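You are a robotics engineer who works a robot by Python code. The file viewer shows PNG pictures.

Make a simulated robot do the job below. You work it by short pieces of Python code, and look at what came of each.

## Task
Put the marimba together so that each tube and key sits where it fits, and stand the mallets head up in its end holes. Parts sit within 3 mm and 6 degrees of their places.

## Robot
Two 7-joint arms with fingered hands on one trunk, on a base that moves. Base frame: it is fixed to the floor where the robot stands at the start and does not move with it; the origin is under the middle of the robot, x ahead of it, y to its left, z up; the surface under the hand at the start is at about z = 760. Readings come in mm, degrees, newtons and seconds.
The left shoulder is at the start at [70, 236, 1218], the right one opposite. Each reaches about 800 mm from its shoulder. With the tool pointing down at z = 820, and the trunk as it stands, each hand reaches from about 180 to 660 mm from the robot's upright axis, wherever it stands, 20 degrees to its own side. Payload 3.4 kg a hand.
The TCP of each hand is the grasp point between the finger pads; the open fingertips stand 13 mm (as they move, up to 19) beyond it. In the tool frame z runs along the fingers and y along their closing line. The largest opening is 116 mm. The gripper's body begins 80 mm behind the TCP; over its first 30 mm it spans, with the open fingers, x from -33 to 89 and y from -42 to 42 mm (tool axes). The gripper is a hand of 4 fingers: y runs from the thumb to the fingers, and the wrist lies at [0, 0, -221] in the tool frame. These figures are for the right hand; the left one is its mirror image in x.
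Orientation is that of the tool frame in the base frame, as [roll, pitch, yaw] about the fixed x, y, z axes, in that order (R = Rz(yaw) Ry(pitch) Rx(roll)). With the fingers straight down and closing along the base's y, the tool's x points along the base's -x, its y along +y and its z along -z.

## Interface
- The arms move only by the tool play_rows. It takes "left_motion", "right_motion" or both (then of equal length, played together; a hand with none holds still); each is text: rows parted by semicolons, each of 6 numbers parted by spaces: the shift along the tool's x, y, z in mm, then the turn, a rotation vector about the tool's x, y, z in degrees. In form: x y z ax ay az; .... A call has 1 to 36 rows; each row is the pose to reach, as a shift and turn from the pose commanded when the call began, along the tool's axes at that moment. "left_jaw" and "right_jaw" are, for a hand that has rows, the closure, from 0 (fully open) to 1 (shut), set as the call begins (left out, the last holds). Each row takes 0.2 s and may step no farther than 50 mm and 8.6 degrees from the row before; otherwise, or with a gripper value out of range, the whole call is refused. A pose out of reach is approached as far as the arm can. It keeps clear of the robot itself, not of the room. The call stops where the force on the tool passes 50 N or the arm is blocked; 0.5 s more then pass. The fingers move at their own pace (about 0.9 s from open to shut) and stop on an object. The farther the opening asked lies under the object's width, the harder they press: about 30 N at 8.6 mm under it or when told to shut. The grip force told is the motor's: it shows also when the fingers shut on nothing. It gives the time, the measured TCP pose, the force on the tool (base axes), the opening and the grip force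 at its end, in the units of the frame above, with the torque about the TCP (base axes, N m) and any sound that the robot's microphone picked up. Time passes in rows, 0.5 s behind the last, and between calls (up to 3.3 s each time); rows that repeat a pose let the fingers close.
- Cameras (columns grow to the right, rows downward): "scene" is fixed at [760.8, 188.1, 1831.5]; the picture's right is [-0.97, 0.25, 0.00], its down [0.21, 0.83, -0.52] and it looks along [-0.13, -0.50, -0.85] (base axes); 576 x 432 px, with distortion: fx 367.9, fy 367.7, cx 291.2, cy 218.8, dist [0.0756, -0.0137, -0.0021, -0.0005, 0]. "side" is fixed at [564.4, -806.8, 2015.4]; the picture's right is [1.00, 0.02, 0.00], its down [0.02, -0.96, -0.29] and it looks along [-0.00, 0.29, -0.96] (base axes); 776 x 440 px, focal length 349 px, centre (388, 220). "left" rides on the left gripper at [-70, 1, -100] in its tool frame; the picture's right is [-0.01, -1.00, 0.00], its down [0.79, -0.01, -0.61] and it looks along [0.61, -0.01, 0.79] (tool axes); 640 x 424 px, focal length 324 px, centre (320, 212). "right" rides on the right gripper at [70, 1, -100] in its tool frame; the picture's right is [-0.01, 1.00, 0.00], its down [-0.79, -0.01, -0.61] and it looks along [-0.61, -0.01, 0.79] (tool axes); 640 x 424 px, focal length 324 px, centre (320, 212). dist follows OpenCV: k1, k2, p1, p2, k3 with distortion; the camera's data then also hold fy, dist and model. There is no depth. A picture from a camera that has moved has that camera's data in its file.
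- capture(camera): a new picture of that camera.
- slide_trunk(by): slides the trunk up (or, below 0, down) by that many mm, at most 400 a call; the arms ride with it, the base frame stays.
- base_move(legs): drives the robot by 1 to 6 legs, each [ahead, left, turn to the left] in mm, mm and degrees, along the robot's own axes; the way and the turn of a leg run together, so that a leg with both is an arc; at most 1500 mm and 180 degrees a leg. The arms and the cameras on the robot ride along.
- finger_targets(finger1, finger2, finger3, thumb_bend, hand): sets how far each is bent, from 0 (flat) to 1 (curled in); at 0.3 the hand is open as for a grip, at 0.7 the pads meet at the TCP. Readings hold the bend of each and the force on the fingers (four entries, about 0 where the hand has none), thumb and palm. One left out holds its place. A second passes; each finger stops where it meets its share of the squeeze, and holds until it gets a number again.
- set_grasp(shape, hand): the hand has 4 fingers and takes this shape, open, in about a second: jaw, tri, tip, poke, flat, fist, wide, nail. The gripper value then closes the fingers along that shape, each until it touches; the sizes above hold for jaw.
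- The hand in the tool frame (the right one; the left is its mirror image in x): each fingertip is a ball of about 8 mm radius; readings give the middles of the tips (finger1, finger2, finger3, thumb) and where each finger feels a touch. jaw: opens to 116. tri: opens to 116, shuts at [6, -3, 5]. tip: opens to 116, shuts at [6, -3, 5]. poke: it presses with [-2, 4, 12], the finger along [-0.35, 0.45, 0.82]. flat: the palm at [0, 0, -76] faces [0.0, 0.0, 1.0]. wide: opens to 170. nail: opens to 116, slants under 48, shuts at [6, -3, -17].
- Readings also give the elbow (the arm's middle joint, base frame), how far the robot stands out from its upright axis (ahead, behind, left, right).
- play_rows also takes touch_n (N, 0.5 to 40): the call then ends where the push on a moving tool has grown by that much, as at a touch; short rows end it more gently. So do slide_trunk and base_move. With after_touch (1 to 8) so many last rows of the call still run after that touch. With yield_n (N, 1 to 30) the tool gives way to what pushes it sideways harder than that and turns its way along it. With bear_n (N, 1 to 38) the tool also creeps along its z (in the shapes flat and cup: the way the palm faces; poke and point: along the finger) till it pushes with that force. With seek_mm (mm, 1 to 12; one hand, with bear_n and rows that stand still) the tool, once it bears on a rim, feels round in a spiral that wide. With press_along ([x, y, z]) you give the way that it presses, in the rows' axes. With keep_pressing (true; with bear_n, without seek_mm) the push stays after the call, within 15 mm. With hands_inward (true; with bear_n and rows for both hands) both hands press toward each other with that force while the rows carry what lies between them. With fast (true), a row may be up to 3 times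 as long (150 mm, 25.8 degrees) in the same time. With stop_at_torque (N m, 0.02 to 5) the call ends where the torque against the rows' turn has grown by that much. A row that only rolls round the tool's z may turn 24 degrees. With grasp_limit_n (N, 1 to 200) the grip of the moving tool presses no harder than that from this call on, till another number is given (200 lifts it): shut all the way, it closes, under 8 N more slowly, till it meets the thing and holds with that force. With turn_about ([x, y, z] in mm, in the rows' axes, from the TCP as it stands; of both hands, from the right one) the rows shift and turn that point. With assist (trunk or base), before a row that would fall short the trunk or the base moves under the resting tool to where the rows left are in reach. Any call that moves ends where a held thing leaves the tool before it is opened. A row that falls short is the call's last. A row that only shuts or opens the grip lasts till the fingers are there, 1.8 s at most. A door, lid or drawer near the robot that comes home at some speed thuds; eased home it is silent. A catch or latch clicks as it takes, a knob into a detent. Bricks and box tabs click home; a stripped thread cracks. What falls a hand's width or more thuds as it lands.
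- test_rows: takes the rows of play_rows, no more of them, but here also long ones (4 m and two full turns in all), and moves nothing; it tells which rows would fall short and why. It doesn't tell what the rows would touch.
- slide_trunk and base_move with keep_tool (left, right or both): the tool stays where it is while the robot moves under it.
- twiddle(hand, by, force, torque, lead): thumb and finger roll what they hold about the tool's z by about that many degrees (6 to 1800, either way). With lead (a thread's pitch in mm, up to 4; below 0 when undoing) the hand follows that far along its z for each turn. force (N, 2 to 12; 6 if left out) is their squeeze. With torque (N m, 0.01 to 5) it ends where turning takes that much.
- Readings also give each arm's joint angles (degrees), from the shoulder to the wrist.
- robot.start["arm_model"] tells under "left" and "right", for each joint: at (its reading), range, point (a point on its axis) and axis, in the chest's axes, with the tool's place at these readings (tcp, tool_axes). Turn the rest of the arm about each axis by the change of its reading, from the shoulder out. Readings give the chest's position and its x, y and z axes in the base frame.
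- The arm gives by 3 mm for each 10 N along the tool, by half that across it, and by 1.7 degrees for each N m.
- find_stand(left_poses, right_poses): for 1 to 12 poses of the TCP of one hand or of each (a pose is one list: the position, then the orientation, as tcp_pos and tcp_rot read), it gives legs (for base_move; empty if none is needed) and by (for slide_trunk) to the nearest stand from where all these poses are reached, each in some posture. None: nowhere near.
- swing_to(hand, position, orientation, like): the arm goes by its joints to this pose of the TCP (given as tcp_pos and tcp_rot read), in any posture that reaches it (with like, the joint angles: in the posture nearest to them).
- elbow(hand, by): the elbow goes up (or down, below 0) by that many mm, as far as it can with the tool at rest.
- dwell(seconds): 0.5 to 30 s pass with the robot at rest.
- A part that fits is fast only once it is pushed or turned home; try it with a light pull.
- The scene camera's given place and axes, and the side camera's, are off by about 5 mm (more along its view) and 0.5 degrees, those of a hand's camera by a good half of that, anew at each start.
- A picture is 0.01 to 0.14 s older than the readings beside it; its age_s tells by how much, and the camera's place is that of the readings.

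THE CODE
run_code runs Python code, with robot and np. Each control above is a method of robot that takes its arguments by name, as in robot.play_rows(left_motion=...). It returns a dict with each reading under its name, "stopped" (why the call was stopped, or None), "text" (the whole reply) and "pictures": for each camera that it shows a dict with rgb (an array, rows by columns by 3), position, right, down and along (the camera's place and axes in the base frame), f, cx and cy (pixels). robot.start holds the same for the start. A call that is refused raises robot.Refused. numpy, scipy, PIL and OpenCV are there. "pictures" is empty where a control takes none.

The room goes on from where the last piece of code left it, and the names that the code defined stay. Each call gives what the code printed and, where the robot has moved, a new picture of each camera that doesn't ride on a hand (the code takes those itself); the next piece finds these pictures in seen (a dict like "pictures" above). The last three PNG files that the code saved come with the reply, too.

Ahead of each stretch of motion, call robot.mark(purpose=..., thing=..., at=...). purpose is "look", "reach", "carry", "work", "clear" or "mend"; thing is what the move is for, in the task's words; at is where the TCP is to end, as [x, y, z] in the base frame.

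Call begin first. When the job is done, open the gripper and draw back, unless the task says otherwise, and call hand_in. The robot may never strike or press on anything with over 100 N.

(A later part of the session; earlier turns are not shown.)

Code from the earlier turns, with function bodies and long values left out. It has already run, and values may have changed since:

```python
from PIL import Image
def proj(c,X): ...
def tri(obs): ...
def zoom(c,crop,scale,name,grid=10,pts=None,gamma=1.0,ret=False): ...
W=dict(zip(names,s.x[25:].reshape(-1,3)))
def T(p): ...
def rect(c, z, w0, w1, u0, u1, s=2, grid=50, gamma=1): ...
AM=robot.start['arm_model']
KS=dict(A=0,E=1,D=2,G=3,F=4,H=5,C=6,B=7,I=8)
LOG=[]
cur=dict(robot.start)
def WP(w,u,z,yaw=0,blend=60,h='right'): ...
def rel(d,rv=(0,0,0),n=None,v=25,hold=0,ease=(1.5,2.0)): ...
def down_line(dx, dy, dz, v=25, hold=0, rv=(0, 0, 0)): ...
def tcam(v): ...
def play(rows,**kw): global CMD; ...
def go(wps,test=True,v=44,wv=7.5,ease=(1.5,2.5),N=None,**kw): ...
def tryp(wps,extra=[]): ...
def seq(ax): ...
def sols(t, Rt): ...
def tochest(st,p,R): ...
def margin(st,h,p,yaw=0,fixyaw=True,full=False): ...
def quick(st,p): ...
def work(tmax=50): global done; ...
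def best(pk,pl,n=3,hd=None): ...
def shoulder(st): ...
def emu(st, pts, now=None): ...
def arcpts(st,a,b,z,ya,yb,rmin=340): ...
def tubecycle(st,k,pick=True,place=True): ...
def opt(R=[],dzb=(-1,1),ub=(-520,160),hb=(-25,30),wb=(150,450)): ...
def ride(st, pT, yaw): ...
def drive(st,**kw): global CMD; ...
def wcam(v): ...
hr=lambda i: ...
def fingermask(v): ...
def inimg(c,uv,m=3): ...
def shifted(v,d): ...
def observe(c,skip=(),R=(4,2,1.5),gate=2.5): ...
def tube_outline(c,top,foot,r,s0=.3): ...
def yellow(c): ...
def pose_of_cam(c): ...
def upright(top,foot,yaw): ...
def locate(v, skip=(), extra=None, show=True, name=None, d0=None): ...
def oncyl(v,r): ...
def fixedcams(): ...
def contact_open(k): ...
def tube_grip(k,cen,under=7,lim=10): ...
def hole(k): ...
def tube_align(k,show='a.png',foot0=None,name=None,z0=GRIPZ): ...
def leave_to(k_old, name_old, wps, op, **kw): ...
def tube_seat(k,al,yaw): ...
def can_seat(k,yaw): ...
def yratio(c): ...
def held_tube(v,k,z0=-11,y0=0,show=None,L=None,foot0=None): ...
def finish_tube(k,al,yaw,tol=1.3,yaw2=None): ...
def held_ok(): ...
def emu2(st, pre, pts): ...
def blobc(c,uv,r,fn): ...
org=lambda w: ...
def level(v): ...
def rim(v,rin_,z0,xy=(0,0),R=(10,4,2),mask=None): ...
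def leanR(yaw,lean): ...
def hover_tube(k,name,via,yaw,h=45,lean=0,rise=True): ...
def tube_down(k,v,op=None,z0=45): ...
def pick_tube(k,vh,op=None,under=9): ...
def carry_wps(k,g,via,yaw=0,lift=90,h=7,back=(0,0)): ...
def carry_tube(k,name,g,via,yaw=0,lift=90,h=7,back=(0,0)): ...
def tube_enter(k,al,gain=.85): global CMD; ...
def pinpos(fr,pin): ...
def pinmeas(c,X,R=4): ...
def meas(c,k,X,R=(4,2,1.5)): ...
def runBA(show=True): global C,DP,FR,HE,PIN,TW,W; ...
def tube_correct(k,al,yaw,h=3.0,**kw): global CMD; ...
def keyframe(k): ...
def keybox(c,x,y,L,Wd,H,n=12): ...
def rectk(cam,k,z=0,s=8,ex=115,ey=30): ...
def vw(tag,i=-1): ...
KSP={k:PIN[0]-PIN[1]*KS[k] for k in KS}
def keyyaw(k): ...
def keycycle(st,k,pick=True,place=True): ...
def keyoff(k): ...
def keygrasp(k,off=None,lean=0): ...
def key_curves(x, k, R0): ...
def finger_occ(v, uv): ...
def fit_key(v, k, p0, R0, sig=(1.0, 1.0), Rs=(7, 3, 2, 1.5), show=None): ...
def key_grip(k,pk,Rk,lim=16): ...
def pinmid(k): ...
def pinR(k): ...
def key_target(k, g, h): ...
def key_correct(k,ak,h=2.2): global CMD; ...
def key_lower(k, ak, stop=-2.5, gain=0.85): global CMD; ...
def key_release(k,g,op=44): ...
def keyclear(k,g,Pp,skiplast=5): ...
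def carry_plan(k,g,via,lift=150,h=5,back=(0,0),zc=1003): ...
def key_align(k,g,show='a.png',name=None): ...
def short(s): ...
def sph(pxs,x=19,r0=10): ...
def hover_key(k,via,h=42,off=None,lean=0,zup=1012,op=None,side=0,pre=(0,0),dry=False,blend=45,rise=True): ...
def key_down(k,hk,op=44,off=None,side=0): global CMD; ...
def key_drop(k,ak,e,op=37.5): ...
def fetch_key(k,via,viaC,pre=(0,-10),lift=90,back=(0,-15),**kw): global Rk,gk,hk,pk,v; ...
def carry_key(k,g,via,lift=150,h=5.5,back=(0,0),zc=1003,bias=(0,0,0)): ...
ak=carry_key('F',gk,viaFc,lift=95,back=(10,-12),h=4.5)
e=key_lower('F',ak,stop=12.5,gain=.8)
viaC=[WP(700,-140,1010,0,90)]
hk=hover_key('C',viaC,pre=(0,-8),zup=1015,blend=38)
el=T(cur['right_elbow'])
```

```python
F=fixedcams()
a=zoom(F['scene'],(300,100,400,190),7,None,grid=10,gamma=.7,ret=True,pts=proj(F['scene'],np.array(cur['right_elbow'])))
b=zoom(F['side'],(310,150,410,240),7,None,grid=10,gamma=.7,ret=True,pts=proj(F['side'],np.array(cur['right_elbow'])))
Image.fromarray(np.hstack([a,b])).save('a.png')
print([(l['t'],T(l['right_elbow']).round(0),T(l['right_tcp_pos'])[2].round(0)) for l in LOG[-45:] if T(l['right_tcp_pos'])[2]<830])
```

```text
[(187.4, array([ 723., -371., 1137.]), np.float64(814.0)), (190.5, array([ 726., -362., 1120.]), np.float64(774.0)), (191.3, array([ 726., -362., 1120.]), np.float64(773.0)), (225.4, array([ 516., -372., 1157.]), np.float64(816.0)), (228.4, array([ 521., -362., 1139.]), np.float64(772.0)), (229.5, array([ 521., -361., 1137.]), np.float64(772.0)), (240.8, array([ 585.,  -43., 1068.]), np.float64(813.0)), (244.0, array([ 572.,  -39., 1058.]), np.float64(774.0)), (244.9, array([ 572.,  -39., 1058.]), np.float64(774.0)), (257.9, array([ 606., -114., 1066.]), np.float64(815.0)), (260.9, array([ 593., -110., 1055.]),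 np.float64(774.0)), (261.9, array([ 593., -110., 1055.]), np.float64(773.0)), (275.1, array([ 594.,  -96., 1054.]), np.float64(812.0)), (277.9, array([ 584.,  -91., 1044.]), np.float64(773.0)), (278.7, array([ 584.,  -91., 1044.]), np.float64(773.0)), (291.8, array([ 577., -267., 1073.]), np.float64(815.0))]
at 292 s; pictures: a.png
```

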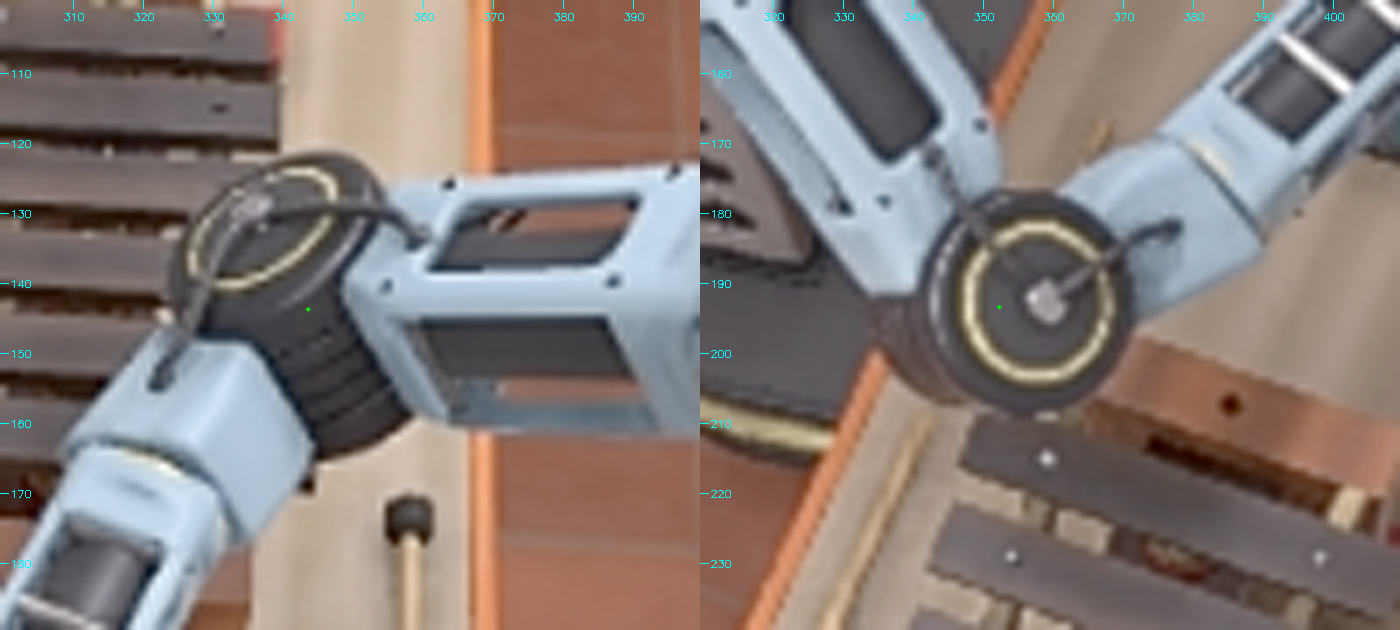

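```python
X,_=tri([(F['scene'],(337,132)),(F['side'],(357.5,192.5))]); d=X-np.array(cur['right_elbow']); print(T(d),np.linalg.norm(d))
if np.linalg.norm(d)<60:
    v,pk,Rk=key_down('C',hk); print(T(cur['right_elbow']))
    if abs(pk[1])<2.6 and -.5<pk[2]<3.5:
        gk=key_grip('C',pk,Rk); viaCc=[WP(700,-150,1006,0,90)]; carry_plan('C',gk,viaCc,lift=140,back=(0,-12))
```

```text
[21.77 -4.61 37.6 ] 43.689823367456626
t 294.4 stop: None | tcp(T) [703.22   6.83 774.8 ] yaw 0.42 tilt [-0.2  0.1] | F [1.1 0.5 2. ] open 43.0 grip 0.1 | q [  46   37  -77   98 -126   81  157] 
   read - commanded [-0.75  0.1   2.06] [0.1  0.2  0.18]
   key C mid [-0.03  0.78  1.19] turn [ 0.09 -0.04  0.07] r 3.21 w 33.55 good [24, 12, 85, 9]
    [0.1, 0.0, 0.1, 0.0, 1.6, 0.0]
[ 570.23 -262.63 1062.7 ]
t 295.2 stop: None | tcp(T) [703.31   6.86 772.4 ] yaw 0.42 tilt [-0.2  0.1] | F [-0.69 -0.14 -0.2 ] open 32.6 grip 16.3 | q [  46   37  -77   98 -126   81  157] 
   read - commanded [-0.65  0.13 -0.34] [0.1  0.2  0.18]
    [13.9, 12.9, 12.6, 0.0, 13.3, 0.1] [[19.3, 22.2, 4.0], [-19.1, 22.3, 3.7], [-19.0, -22.1, 3.6], [18.8, -21.4, 3.7]] [[18.7, 18.1, 5.4], [-19.4, 16.7, 4.5], [-18.8, -17.4, 4.3], [19.3, -16.3, 3.7]]
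   key C mid [-0.22  0.34  0.08] turn [0.23 0.25 0.3 ] r 3.19 w 33.54 good [24, 13, 64, 9]
[[ 704.    6.  781.    0.  232.  199. 9999.  771.]
 [ 704.    4.  807.    0.  232.  197. 9999.  796.]
 [ 704.    0.  849.    0.  232.  193. 9999.  838.]
 [ 704.  -11.  890.    0.  233.  182. 9999.  879.]
 [ 703.  -34.  925.    0.  233.  159. 9999.  915.]
 [ 702.  -66.  952.    0.  234.  127. 9999.  942.]
 [ 701. -103.  974.    0.  235.   90. 9999.  963.]
 [ 699. -142.  990.    0.  237.   53. 9999.  980.]
 [ 697. -183. 1001.    0.  239.   26. 9999.  990.]
 [ 694. -225. 1005.    0.  242.   28. 9999.  995.]
 [ 691. -267. 1005.    0.  246.   28. 9999.  995.]
 [ 687. -310. 1005.    0.  249.   28. 9999.  995.]
 [ 684. -352. 1005.    0.  252.   27. 9999.  994.]
 [ 680. -394. 1004.    0.  256.   27. 9999.  994.]
 [ 677. -437. 1004.    0.  259.   27. 9999.  994.]
 [ 674. -479. 1004.    0.  263.   27. 9999.  994.]
 [ 670. -521. 1003.    0.  266.   26. 9999.  993.]
 [ 667. -558. 1003.    0.  269.   26. 9999.  993.]
 [ 665. -584. 1000.    0.  271.   23. 9999.  990.]
 [ 665. -592.  987.    0.  272.   10. 9999.  977.]
 [ 665. -592.  981.    0.  272.    4. 9999.  971.]]
at 295 s; pictures: scene, side, a.png, b.png
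```

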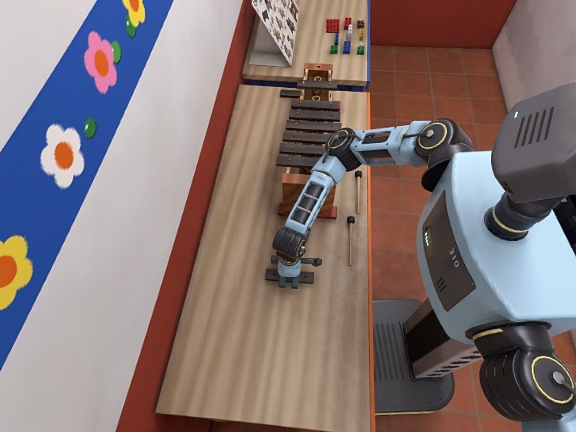

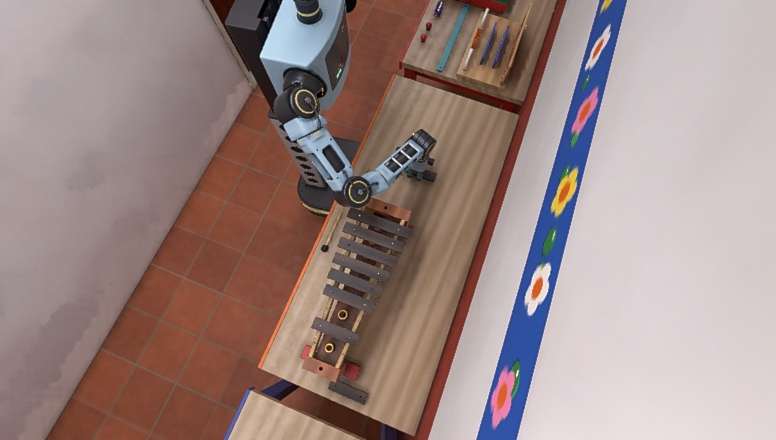

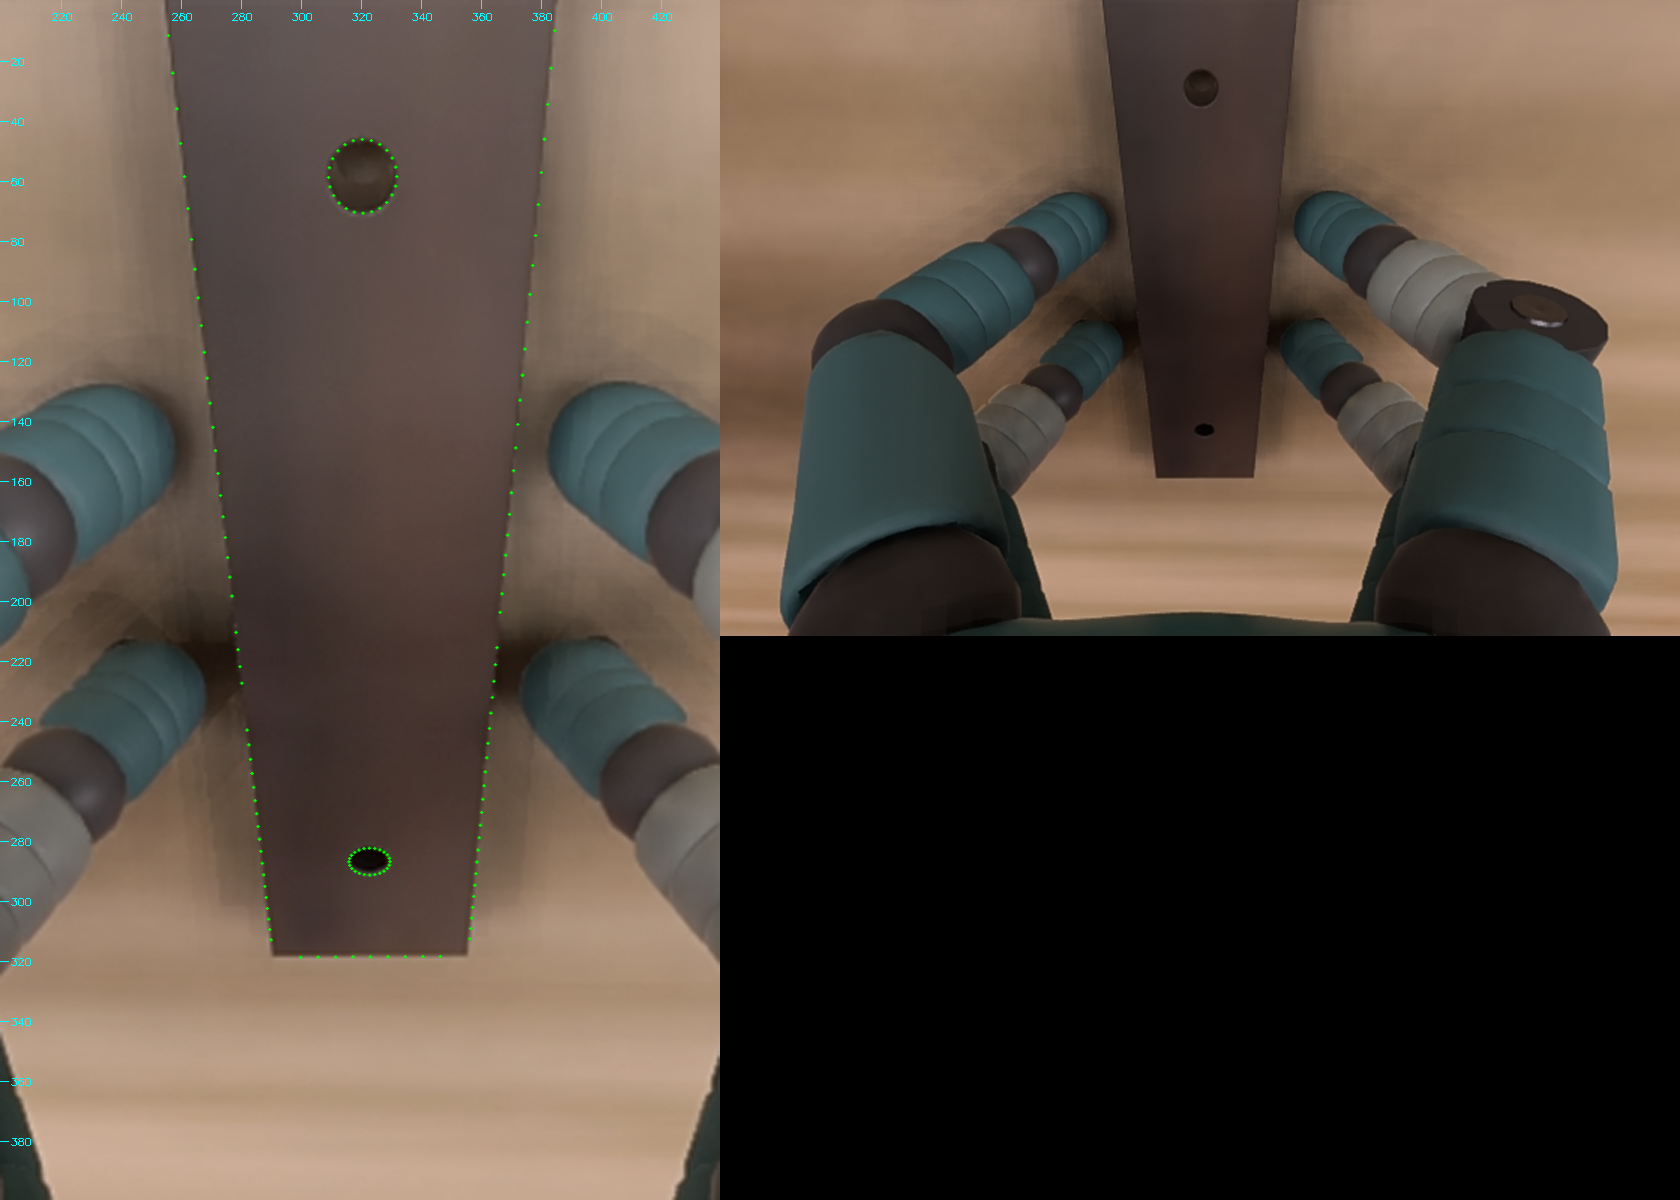

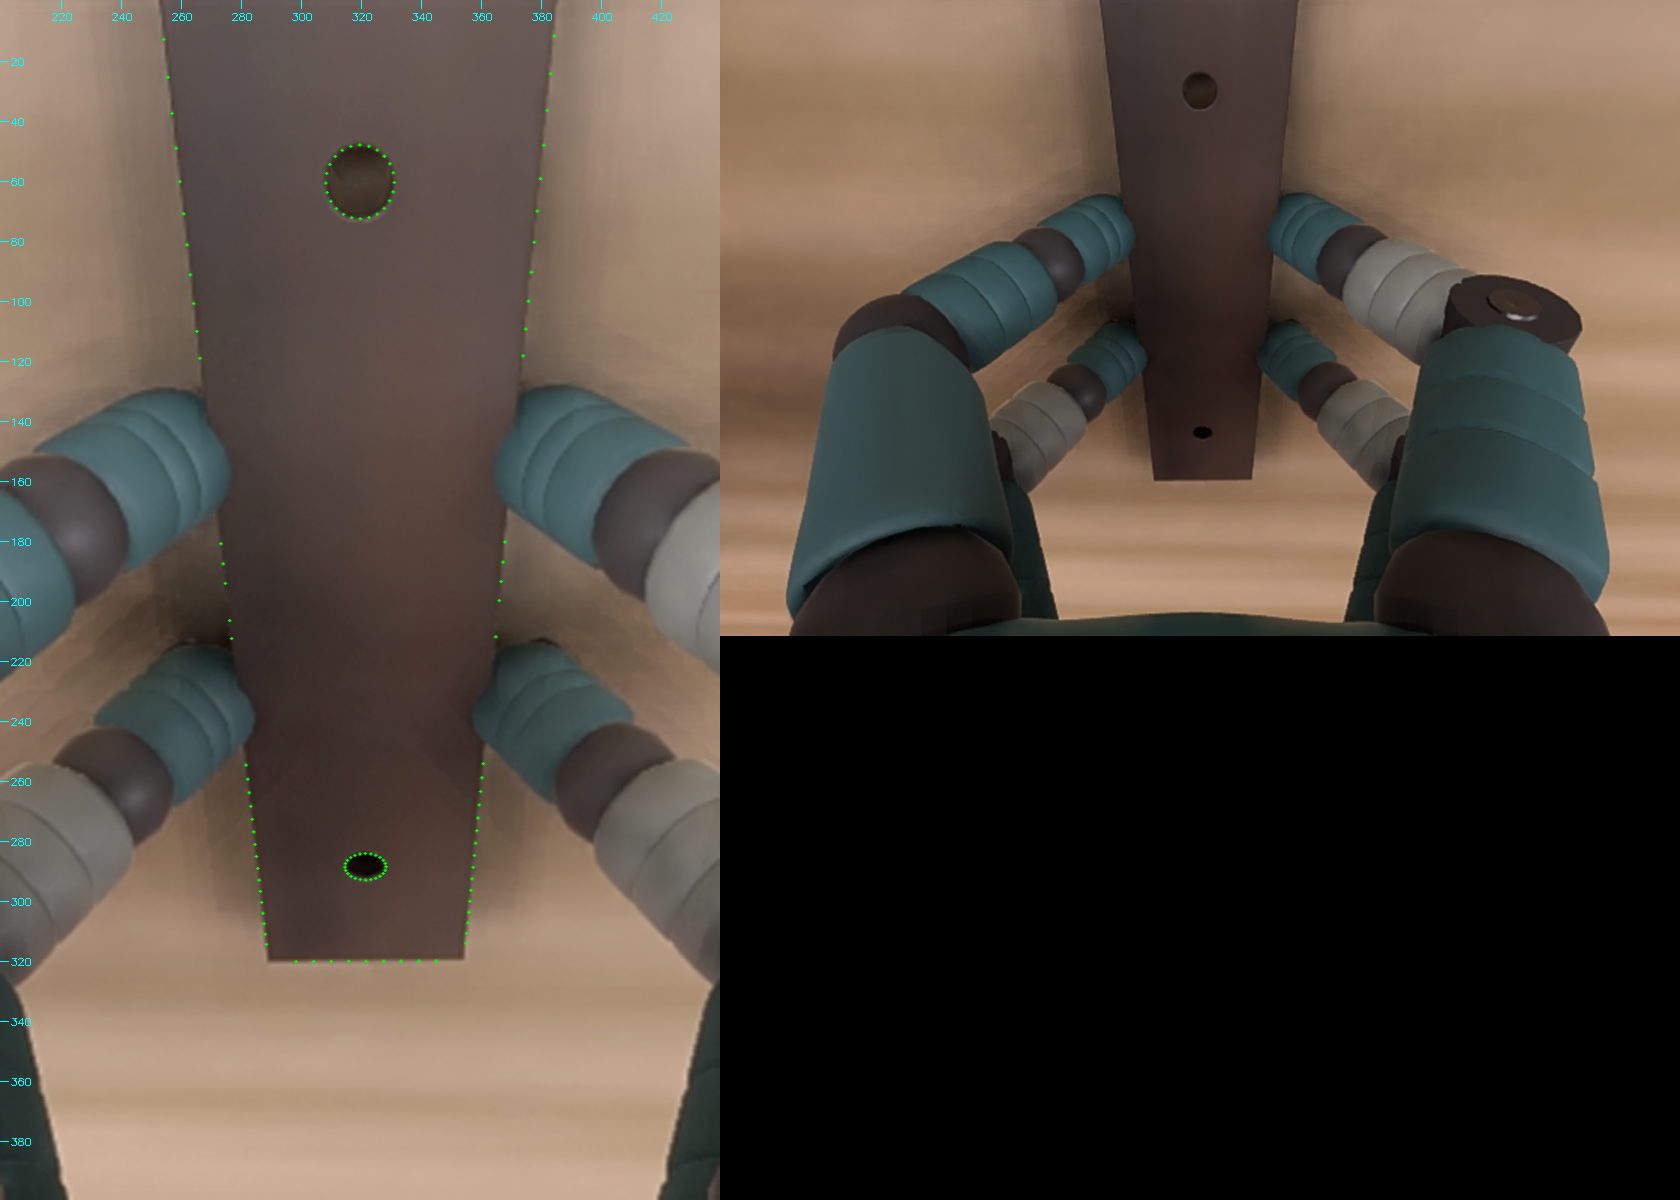

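```python
ak=carry_key('C',gk,viaCc,lift=140,back=(0,-12),h=5)
```

```text
(22, 'every row is in reach')
t 300.6 stop: None | tcp(T) [ 667.36 -592.08  981.3 ] yaw 0.52 tilt [0.3 0.3] | F [ 0.36 -0.72  0.  ] open 32.1 grip 15.7 | q [ 49  96 -59  57 -81  84  59] 
   read - commanded [ 2.74  0.16 -0.06] [ 0.07 -0.04  0.2 ]
   key C mid [-1.02  0.27  0.58] turn [0.11 0.23 0.36] r 2.89 w 33.62 good [14, 24, 56, 9]
   holes moved by px [-0.    2.6  -0.24  0.29]
   located [ 667.51 -592.35  981.48] vs readings [ 0.   -0.36  0.32] [-0.11 -0.04  0.04] ['PF4', 'PN6', 'PN8', 'PN9'] rms 0.21
   hole - pin tip: near [ 3.7  -0.35  4.57] far [3.7  0.04 4.68] fingers [12.9, 12.5, 12.5, 0.0, 13.0, 0.0]
at 301 s; pictures: scene, side, a.png
```

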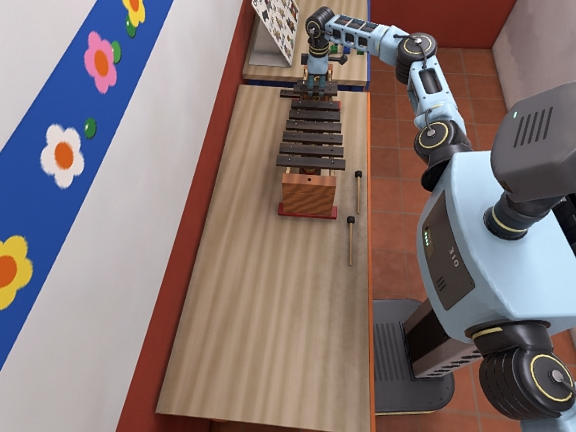

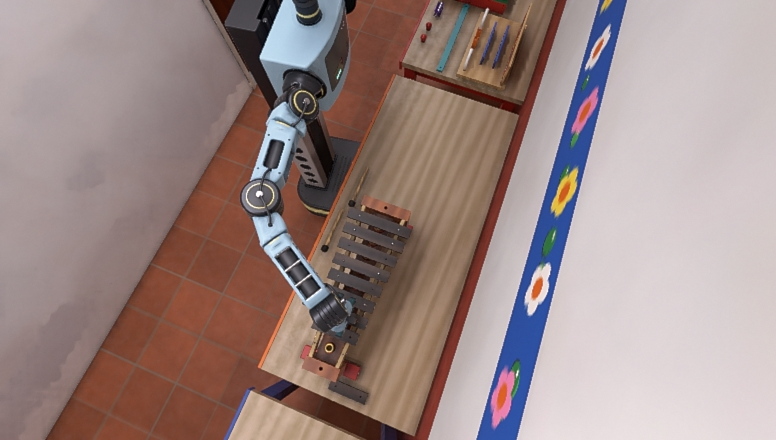

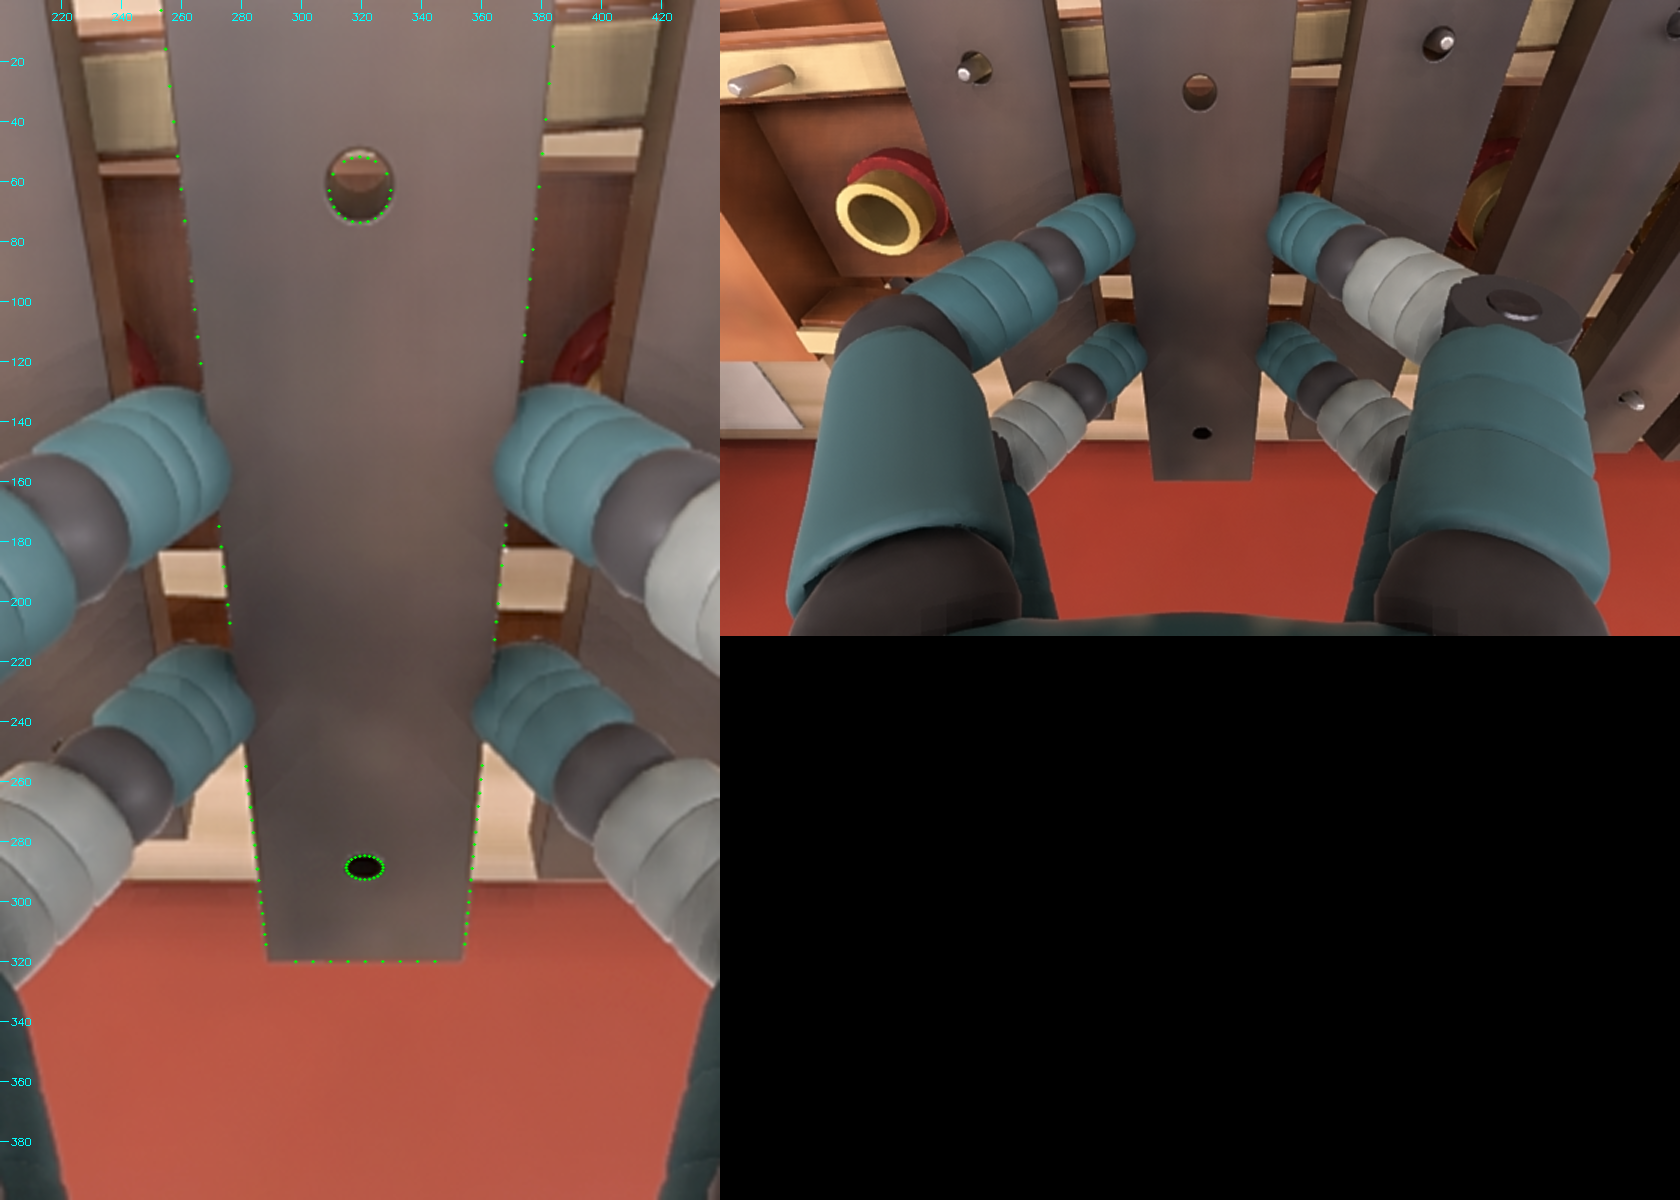

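```python
def with_fit(k,ak,pk,Rk):
    i=KS[k]+1; e=np.array([T(ak['p']+ak['R']@(pk+Rk@[sg*KSP[k]/2,0,10])-W[nm+str(i)]) for sg,nm in((1,'PN'),(-1,'PF'))]); print('   hole - pin tip',e[0],e[1])
    return dict(ak,pk=pk,Rk=Rk,e=e)
pkC=gk['pk']+[-.25,-.05,.2]
ak=with_fit('C',ak,pkC,gk['Rk'])
ak=key_correct('C',ak,h=3.0)
ak=with_fit('C',ak,pkC,gk['Rk'])
```

```text
hole - pin tip [ 3.15 -0.41  4.89] [3.15 0.08 4.96]
t 301.2 stop: None | tcp(T) [ 664.34 -591.67  981.  ] yaw 0.42 tilt [0.3 0.3] | F [ 0.38  0.13 -0.6 ] open 32.1 grip 16.2 | q [ 49  97 -59  58 -80  83  59] 
   read - commanded [-0.02  0.52  1.45] [ 0.06 -0.04  0.1 ]
   key C mid [-0.46  0.29 -0.04] turn [0.13 0.3  0.36] r 3.17 w 33.37 good [23, 12, 57, 9]
   holes moved by px [ 0.    1.08 -0.2   0.48]
   located [ 665.16 -592.02  980.55] vs readings [ 0.69 -0.19 -0.43] [-0.06 -0.05  0.02] ['PF4', 'PN6', 'PN8', 'PN9'] rms 0.14
   hole - pin tip: near [0.63 0.05 4.17] far [0.63 0.37 4.29] fingers [12.9, 12.6, 12.5, 0.1, 12.9, 0.1]
   hole - pin tip [ 0.81 -0.01  3.93] [0.81 0.34 4.06]
at 301 s; pictures: scene, side, a.png
```

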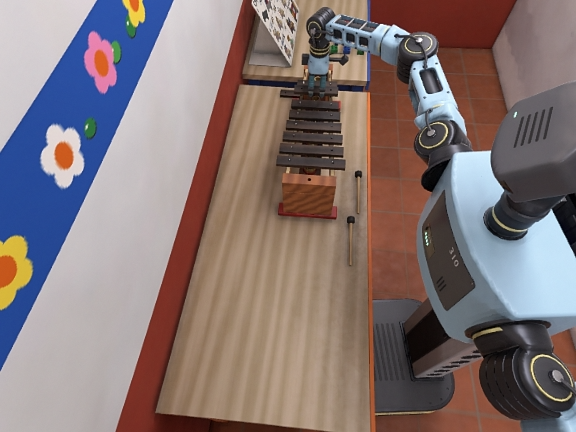

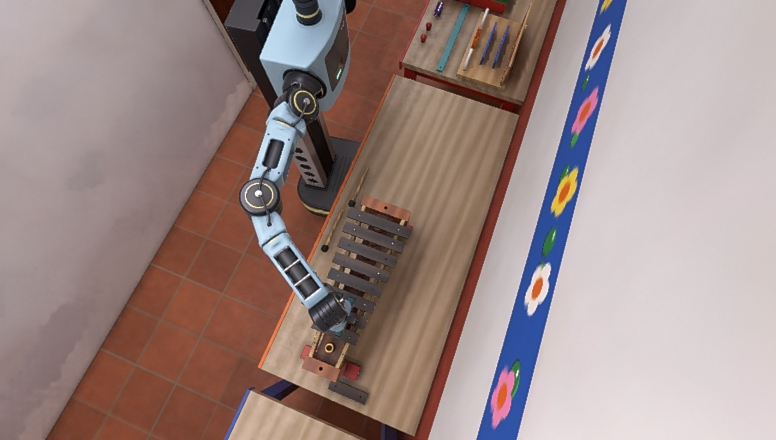

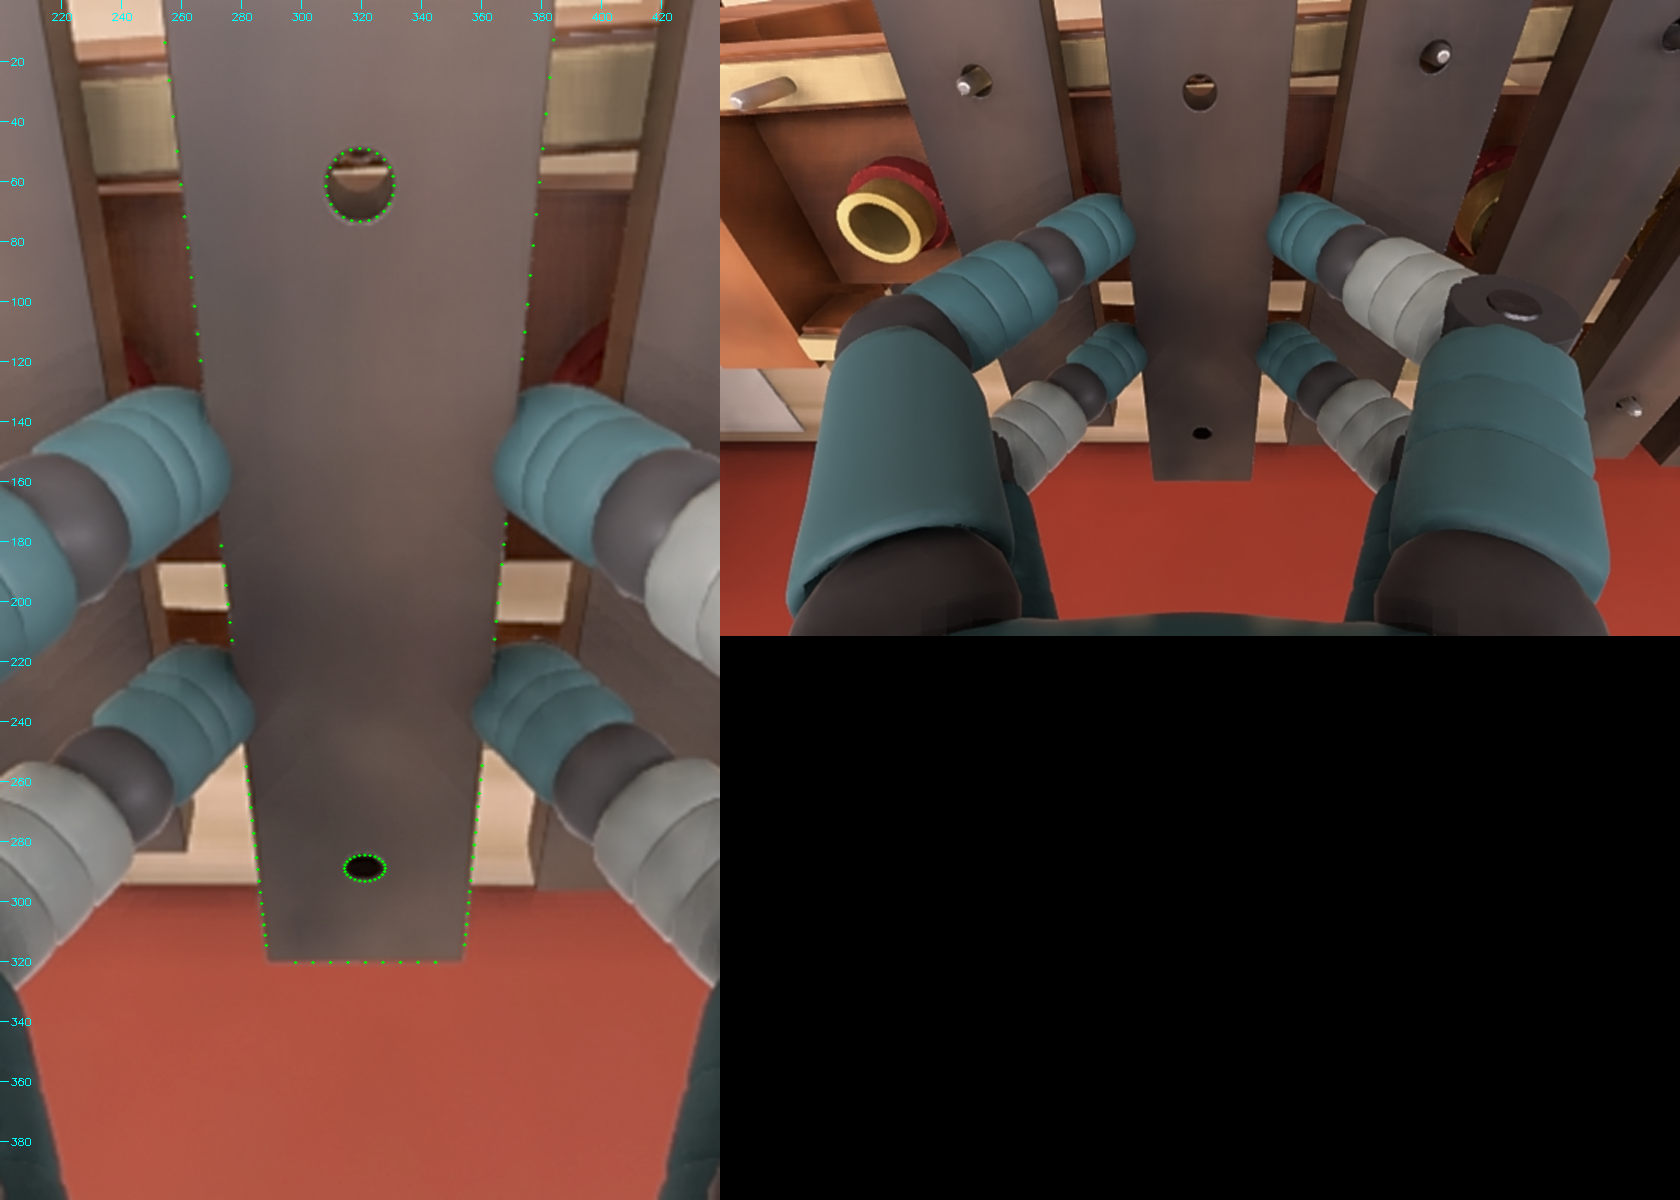

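```python
e=key_lower('C',ak,stop=12.3,gain=.85); print(cur['right_finger forces'])
```

```text
t 302.5 stop: None | tcp(T) [ 665.09 -592.57  969.5 ] yaw 0.42 tilt [0.3 0.3] | F [-1.15  0.54 -0.3 ] open 32.1 grip 16.0 | q [ 48  96 -61  57 -79  82  58] 
   read - commanded [ 0.6  -0.41 -0.35] [ 0.06 -0.03  0.07]
   key C mid [-0.37  0.31 -0.17] turn [0.22 0.38 0.35] r 3.19 w 33.35 good [22, 11, 60, 9]
   located [ 665.07 -592.31  969.32] vs readings [-0.04  0.25 -0.07] [ 0.03 -0.03  0.06] ['PF4', 'PN6', 'PN8'] rms 0.02
   hole - pin tip [ 0.58 -0.22 -6.68] [ 0.58  0.06 -6.87] moment [0.0, 0.01, 0.02]
[13.0, 12.6, 12.5, 0.0, 13.0, 0.0]
at 303 s; pictures: scene, side, a.png
```

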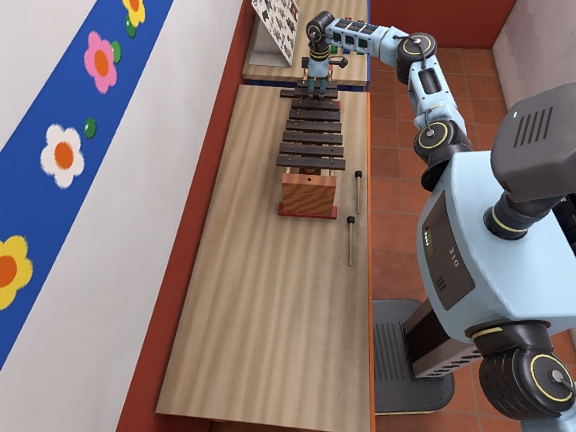

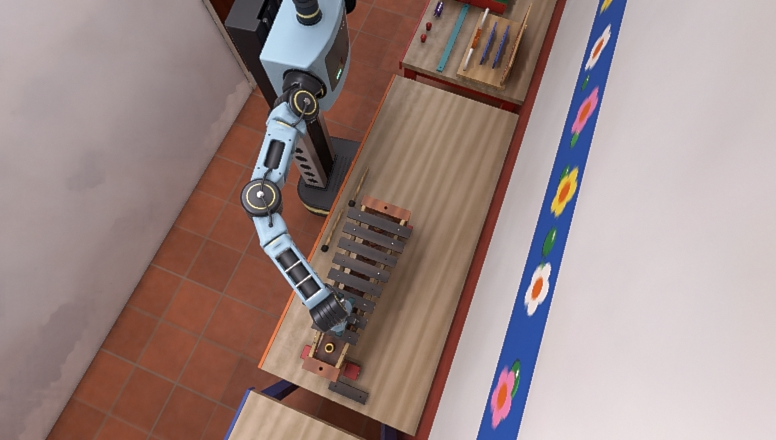

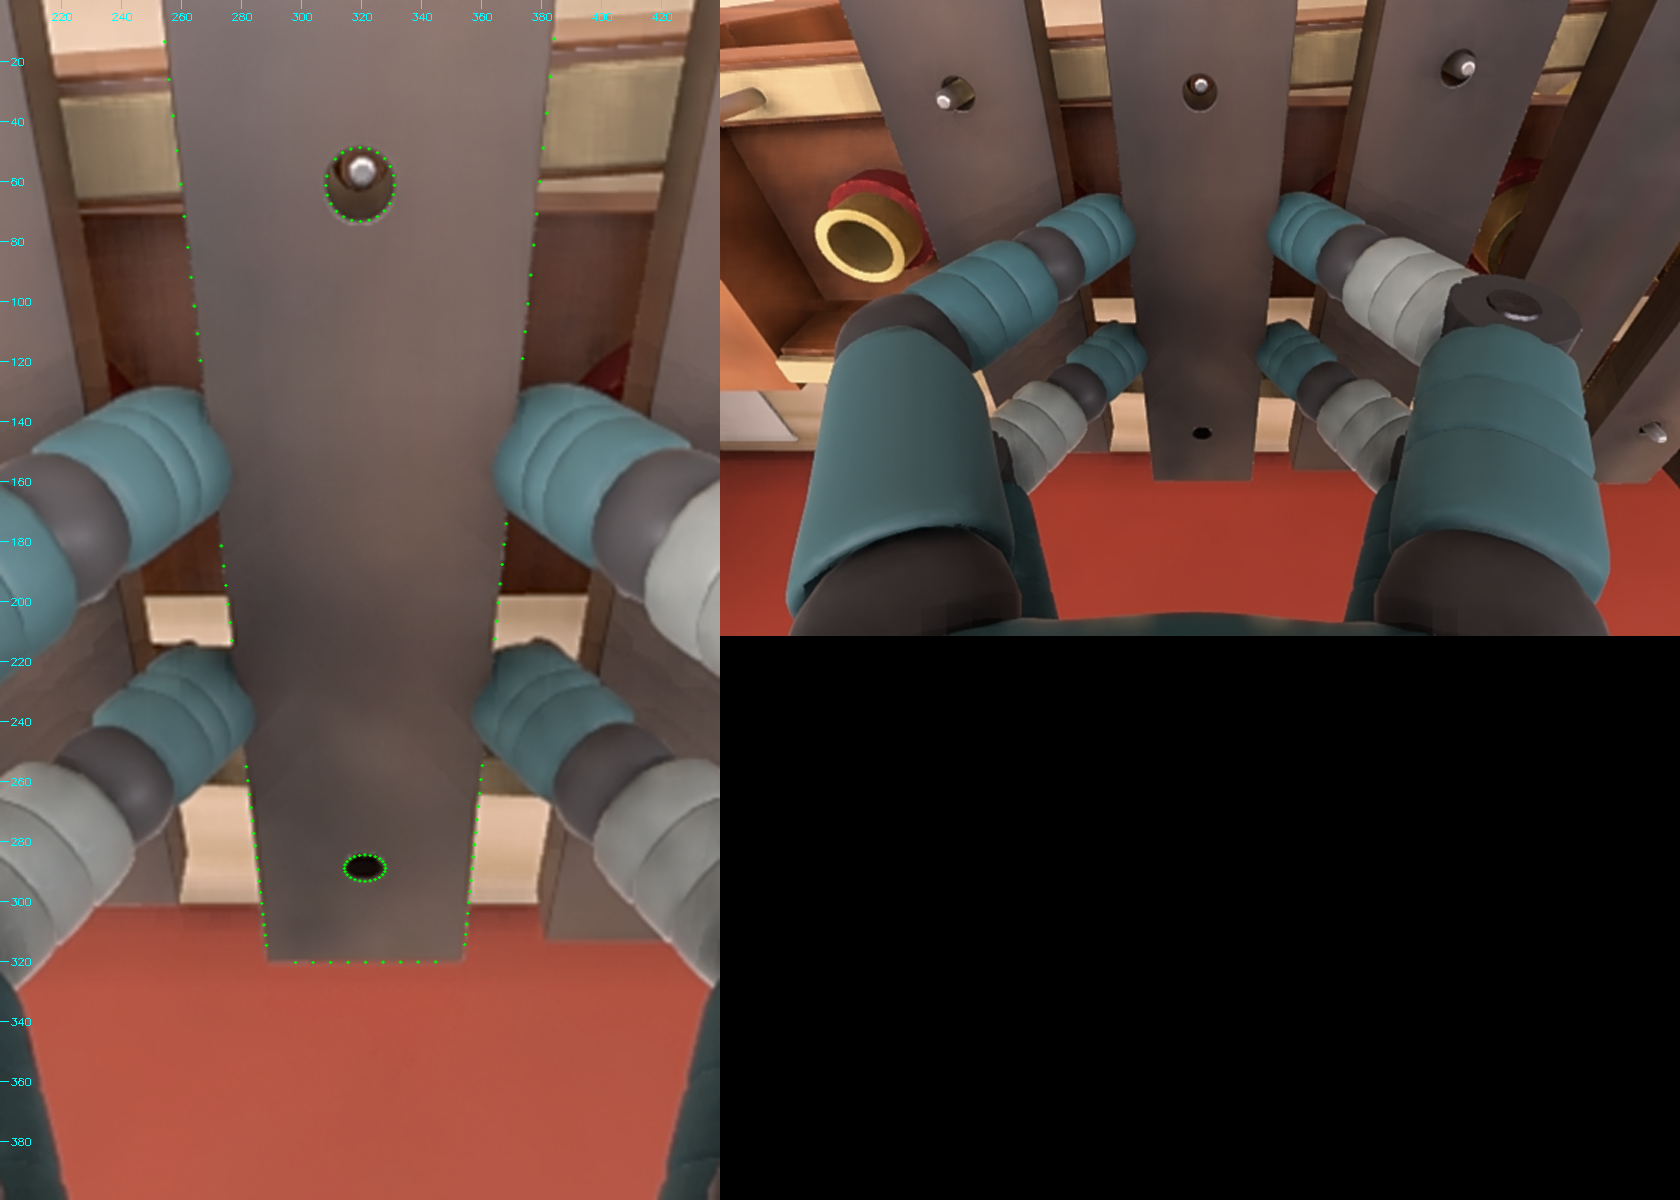

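```python
v,c_=key_drop('C',ak,e,op=37)
F=fixedcams()
print({k:T(W[k]).round(1) for k in W if k[0] in 'ME'})
a=rect(F['scene'],770,450,570,-440,-20,s=3,grid=20,gamma=.7); b=rect(F['side'],770,450,570,-440,-20,s=3,grid=20,gamma=.7)
Image.fromarray(np.vstack([a,b])).save('b.png')
a=rect(F['side'],775,540,860,-880,-690,s=3,grid=20,gamma=.7)
Image.fromarray(a).save('c.png')
print(AM['right']['range'])
```

```text
t 303.2 stop: None | tcp(T) [ 665.22 -592.63  969.8 ] yaw 0.42 tilt [0.3 0.3] | F [0.38 0.13 0.1 ] open 36.0 grip 0.1 | q [ 48  96 -60  57 -79  82  59] 
   read - commanded [ 0.15 -0.32  0.48] [-0.08 -0.03 -0.11]
   key C mid [0.1  0.29 7.04] turn [0.21 0.81 0.38] r 3.24 w 33.38 good [24, 18, 69, 9]
   located [ 665.42 -592.42  969.6 ] vs readings [ 0.06  0.19 -0.11] [ 0.02 -0.01  0.05] ['PF4', 'PN6', 'PN8'] rms 0.03
   released: hole - pin tip [  0.43  -0.28 -13.26] [  0.43  -0.07 -14.17] [0.2, 0.1, 0.1, 0.0, 0.2, 0.0]
[[19.6, 25.1, 4.1], [-19.4, 24.9, 3.4], [-18.8, -24.2, 4.1], [19.3, -24.1, 4.2]]
{'E1': array([ 665.1, -234.1,  947.5]), 'E2': array([ 665.1, -750.1,  947.4]), 'M1': array([ 517.6, -208.9,  774.3]), 'M2': array([ 492. , -404. ,  775.3])}
[[-66.0, 170.0], [-23.0, 147.0], [-147.0, 147.0], [2.0, 144.0], [-164.0, 164.0], [-115.0, 115.0], [-172.0, 172.0]]
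at 303 s; pictures: scene, side, a.png, b.png, c.png
```

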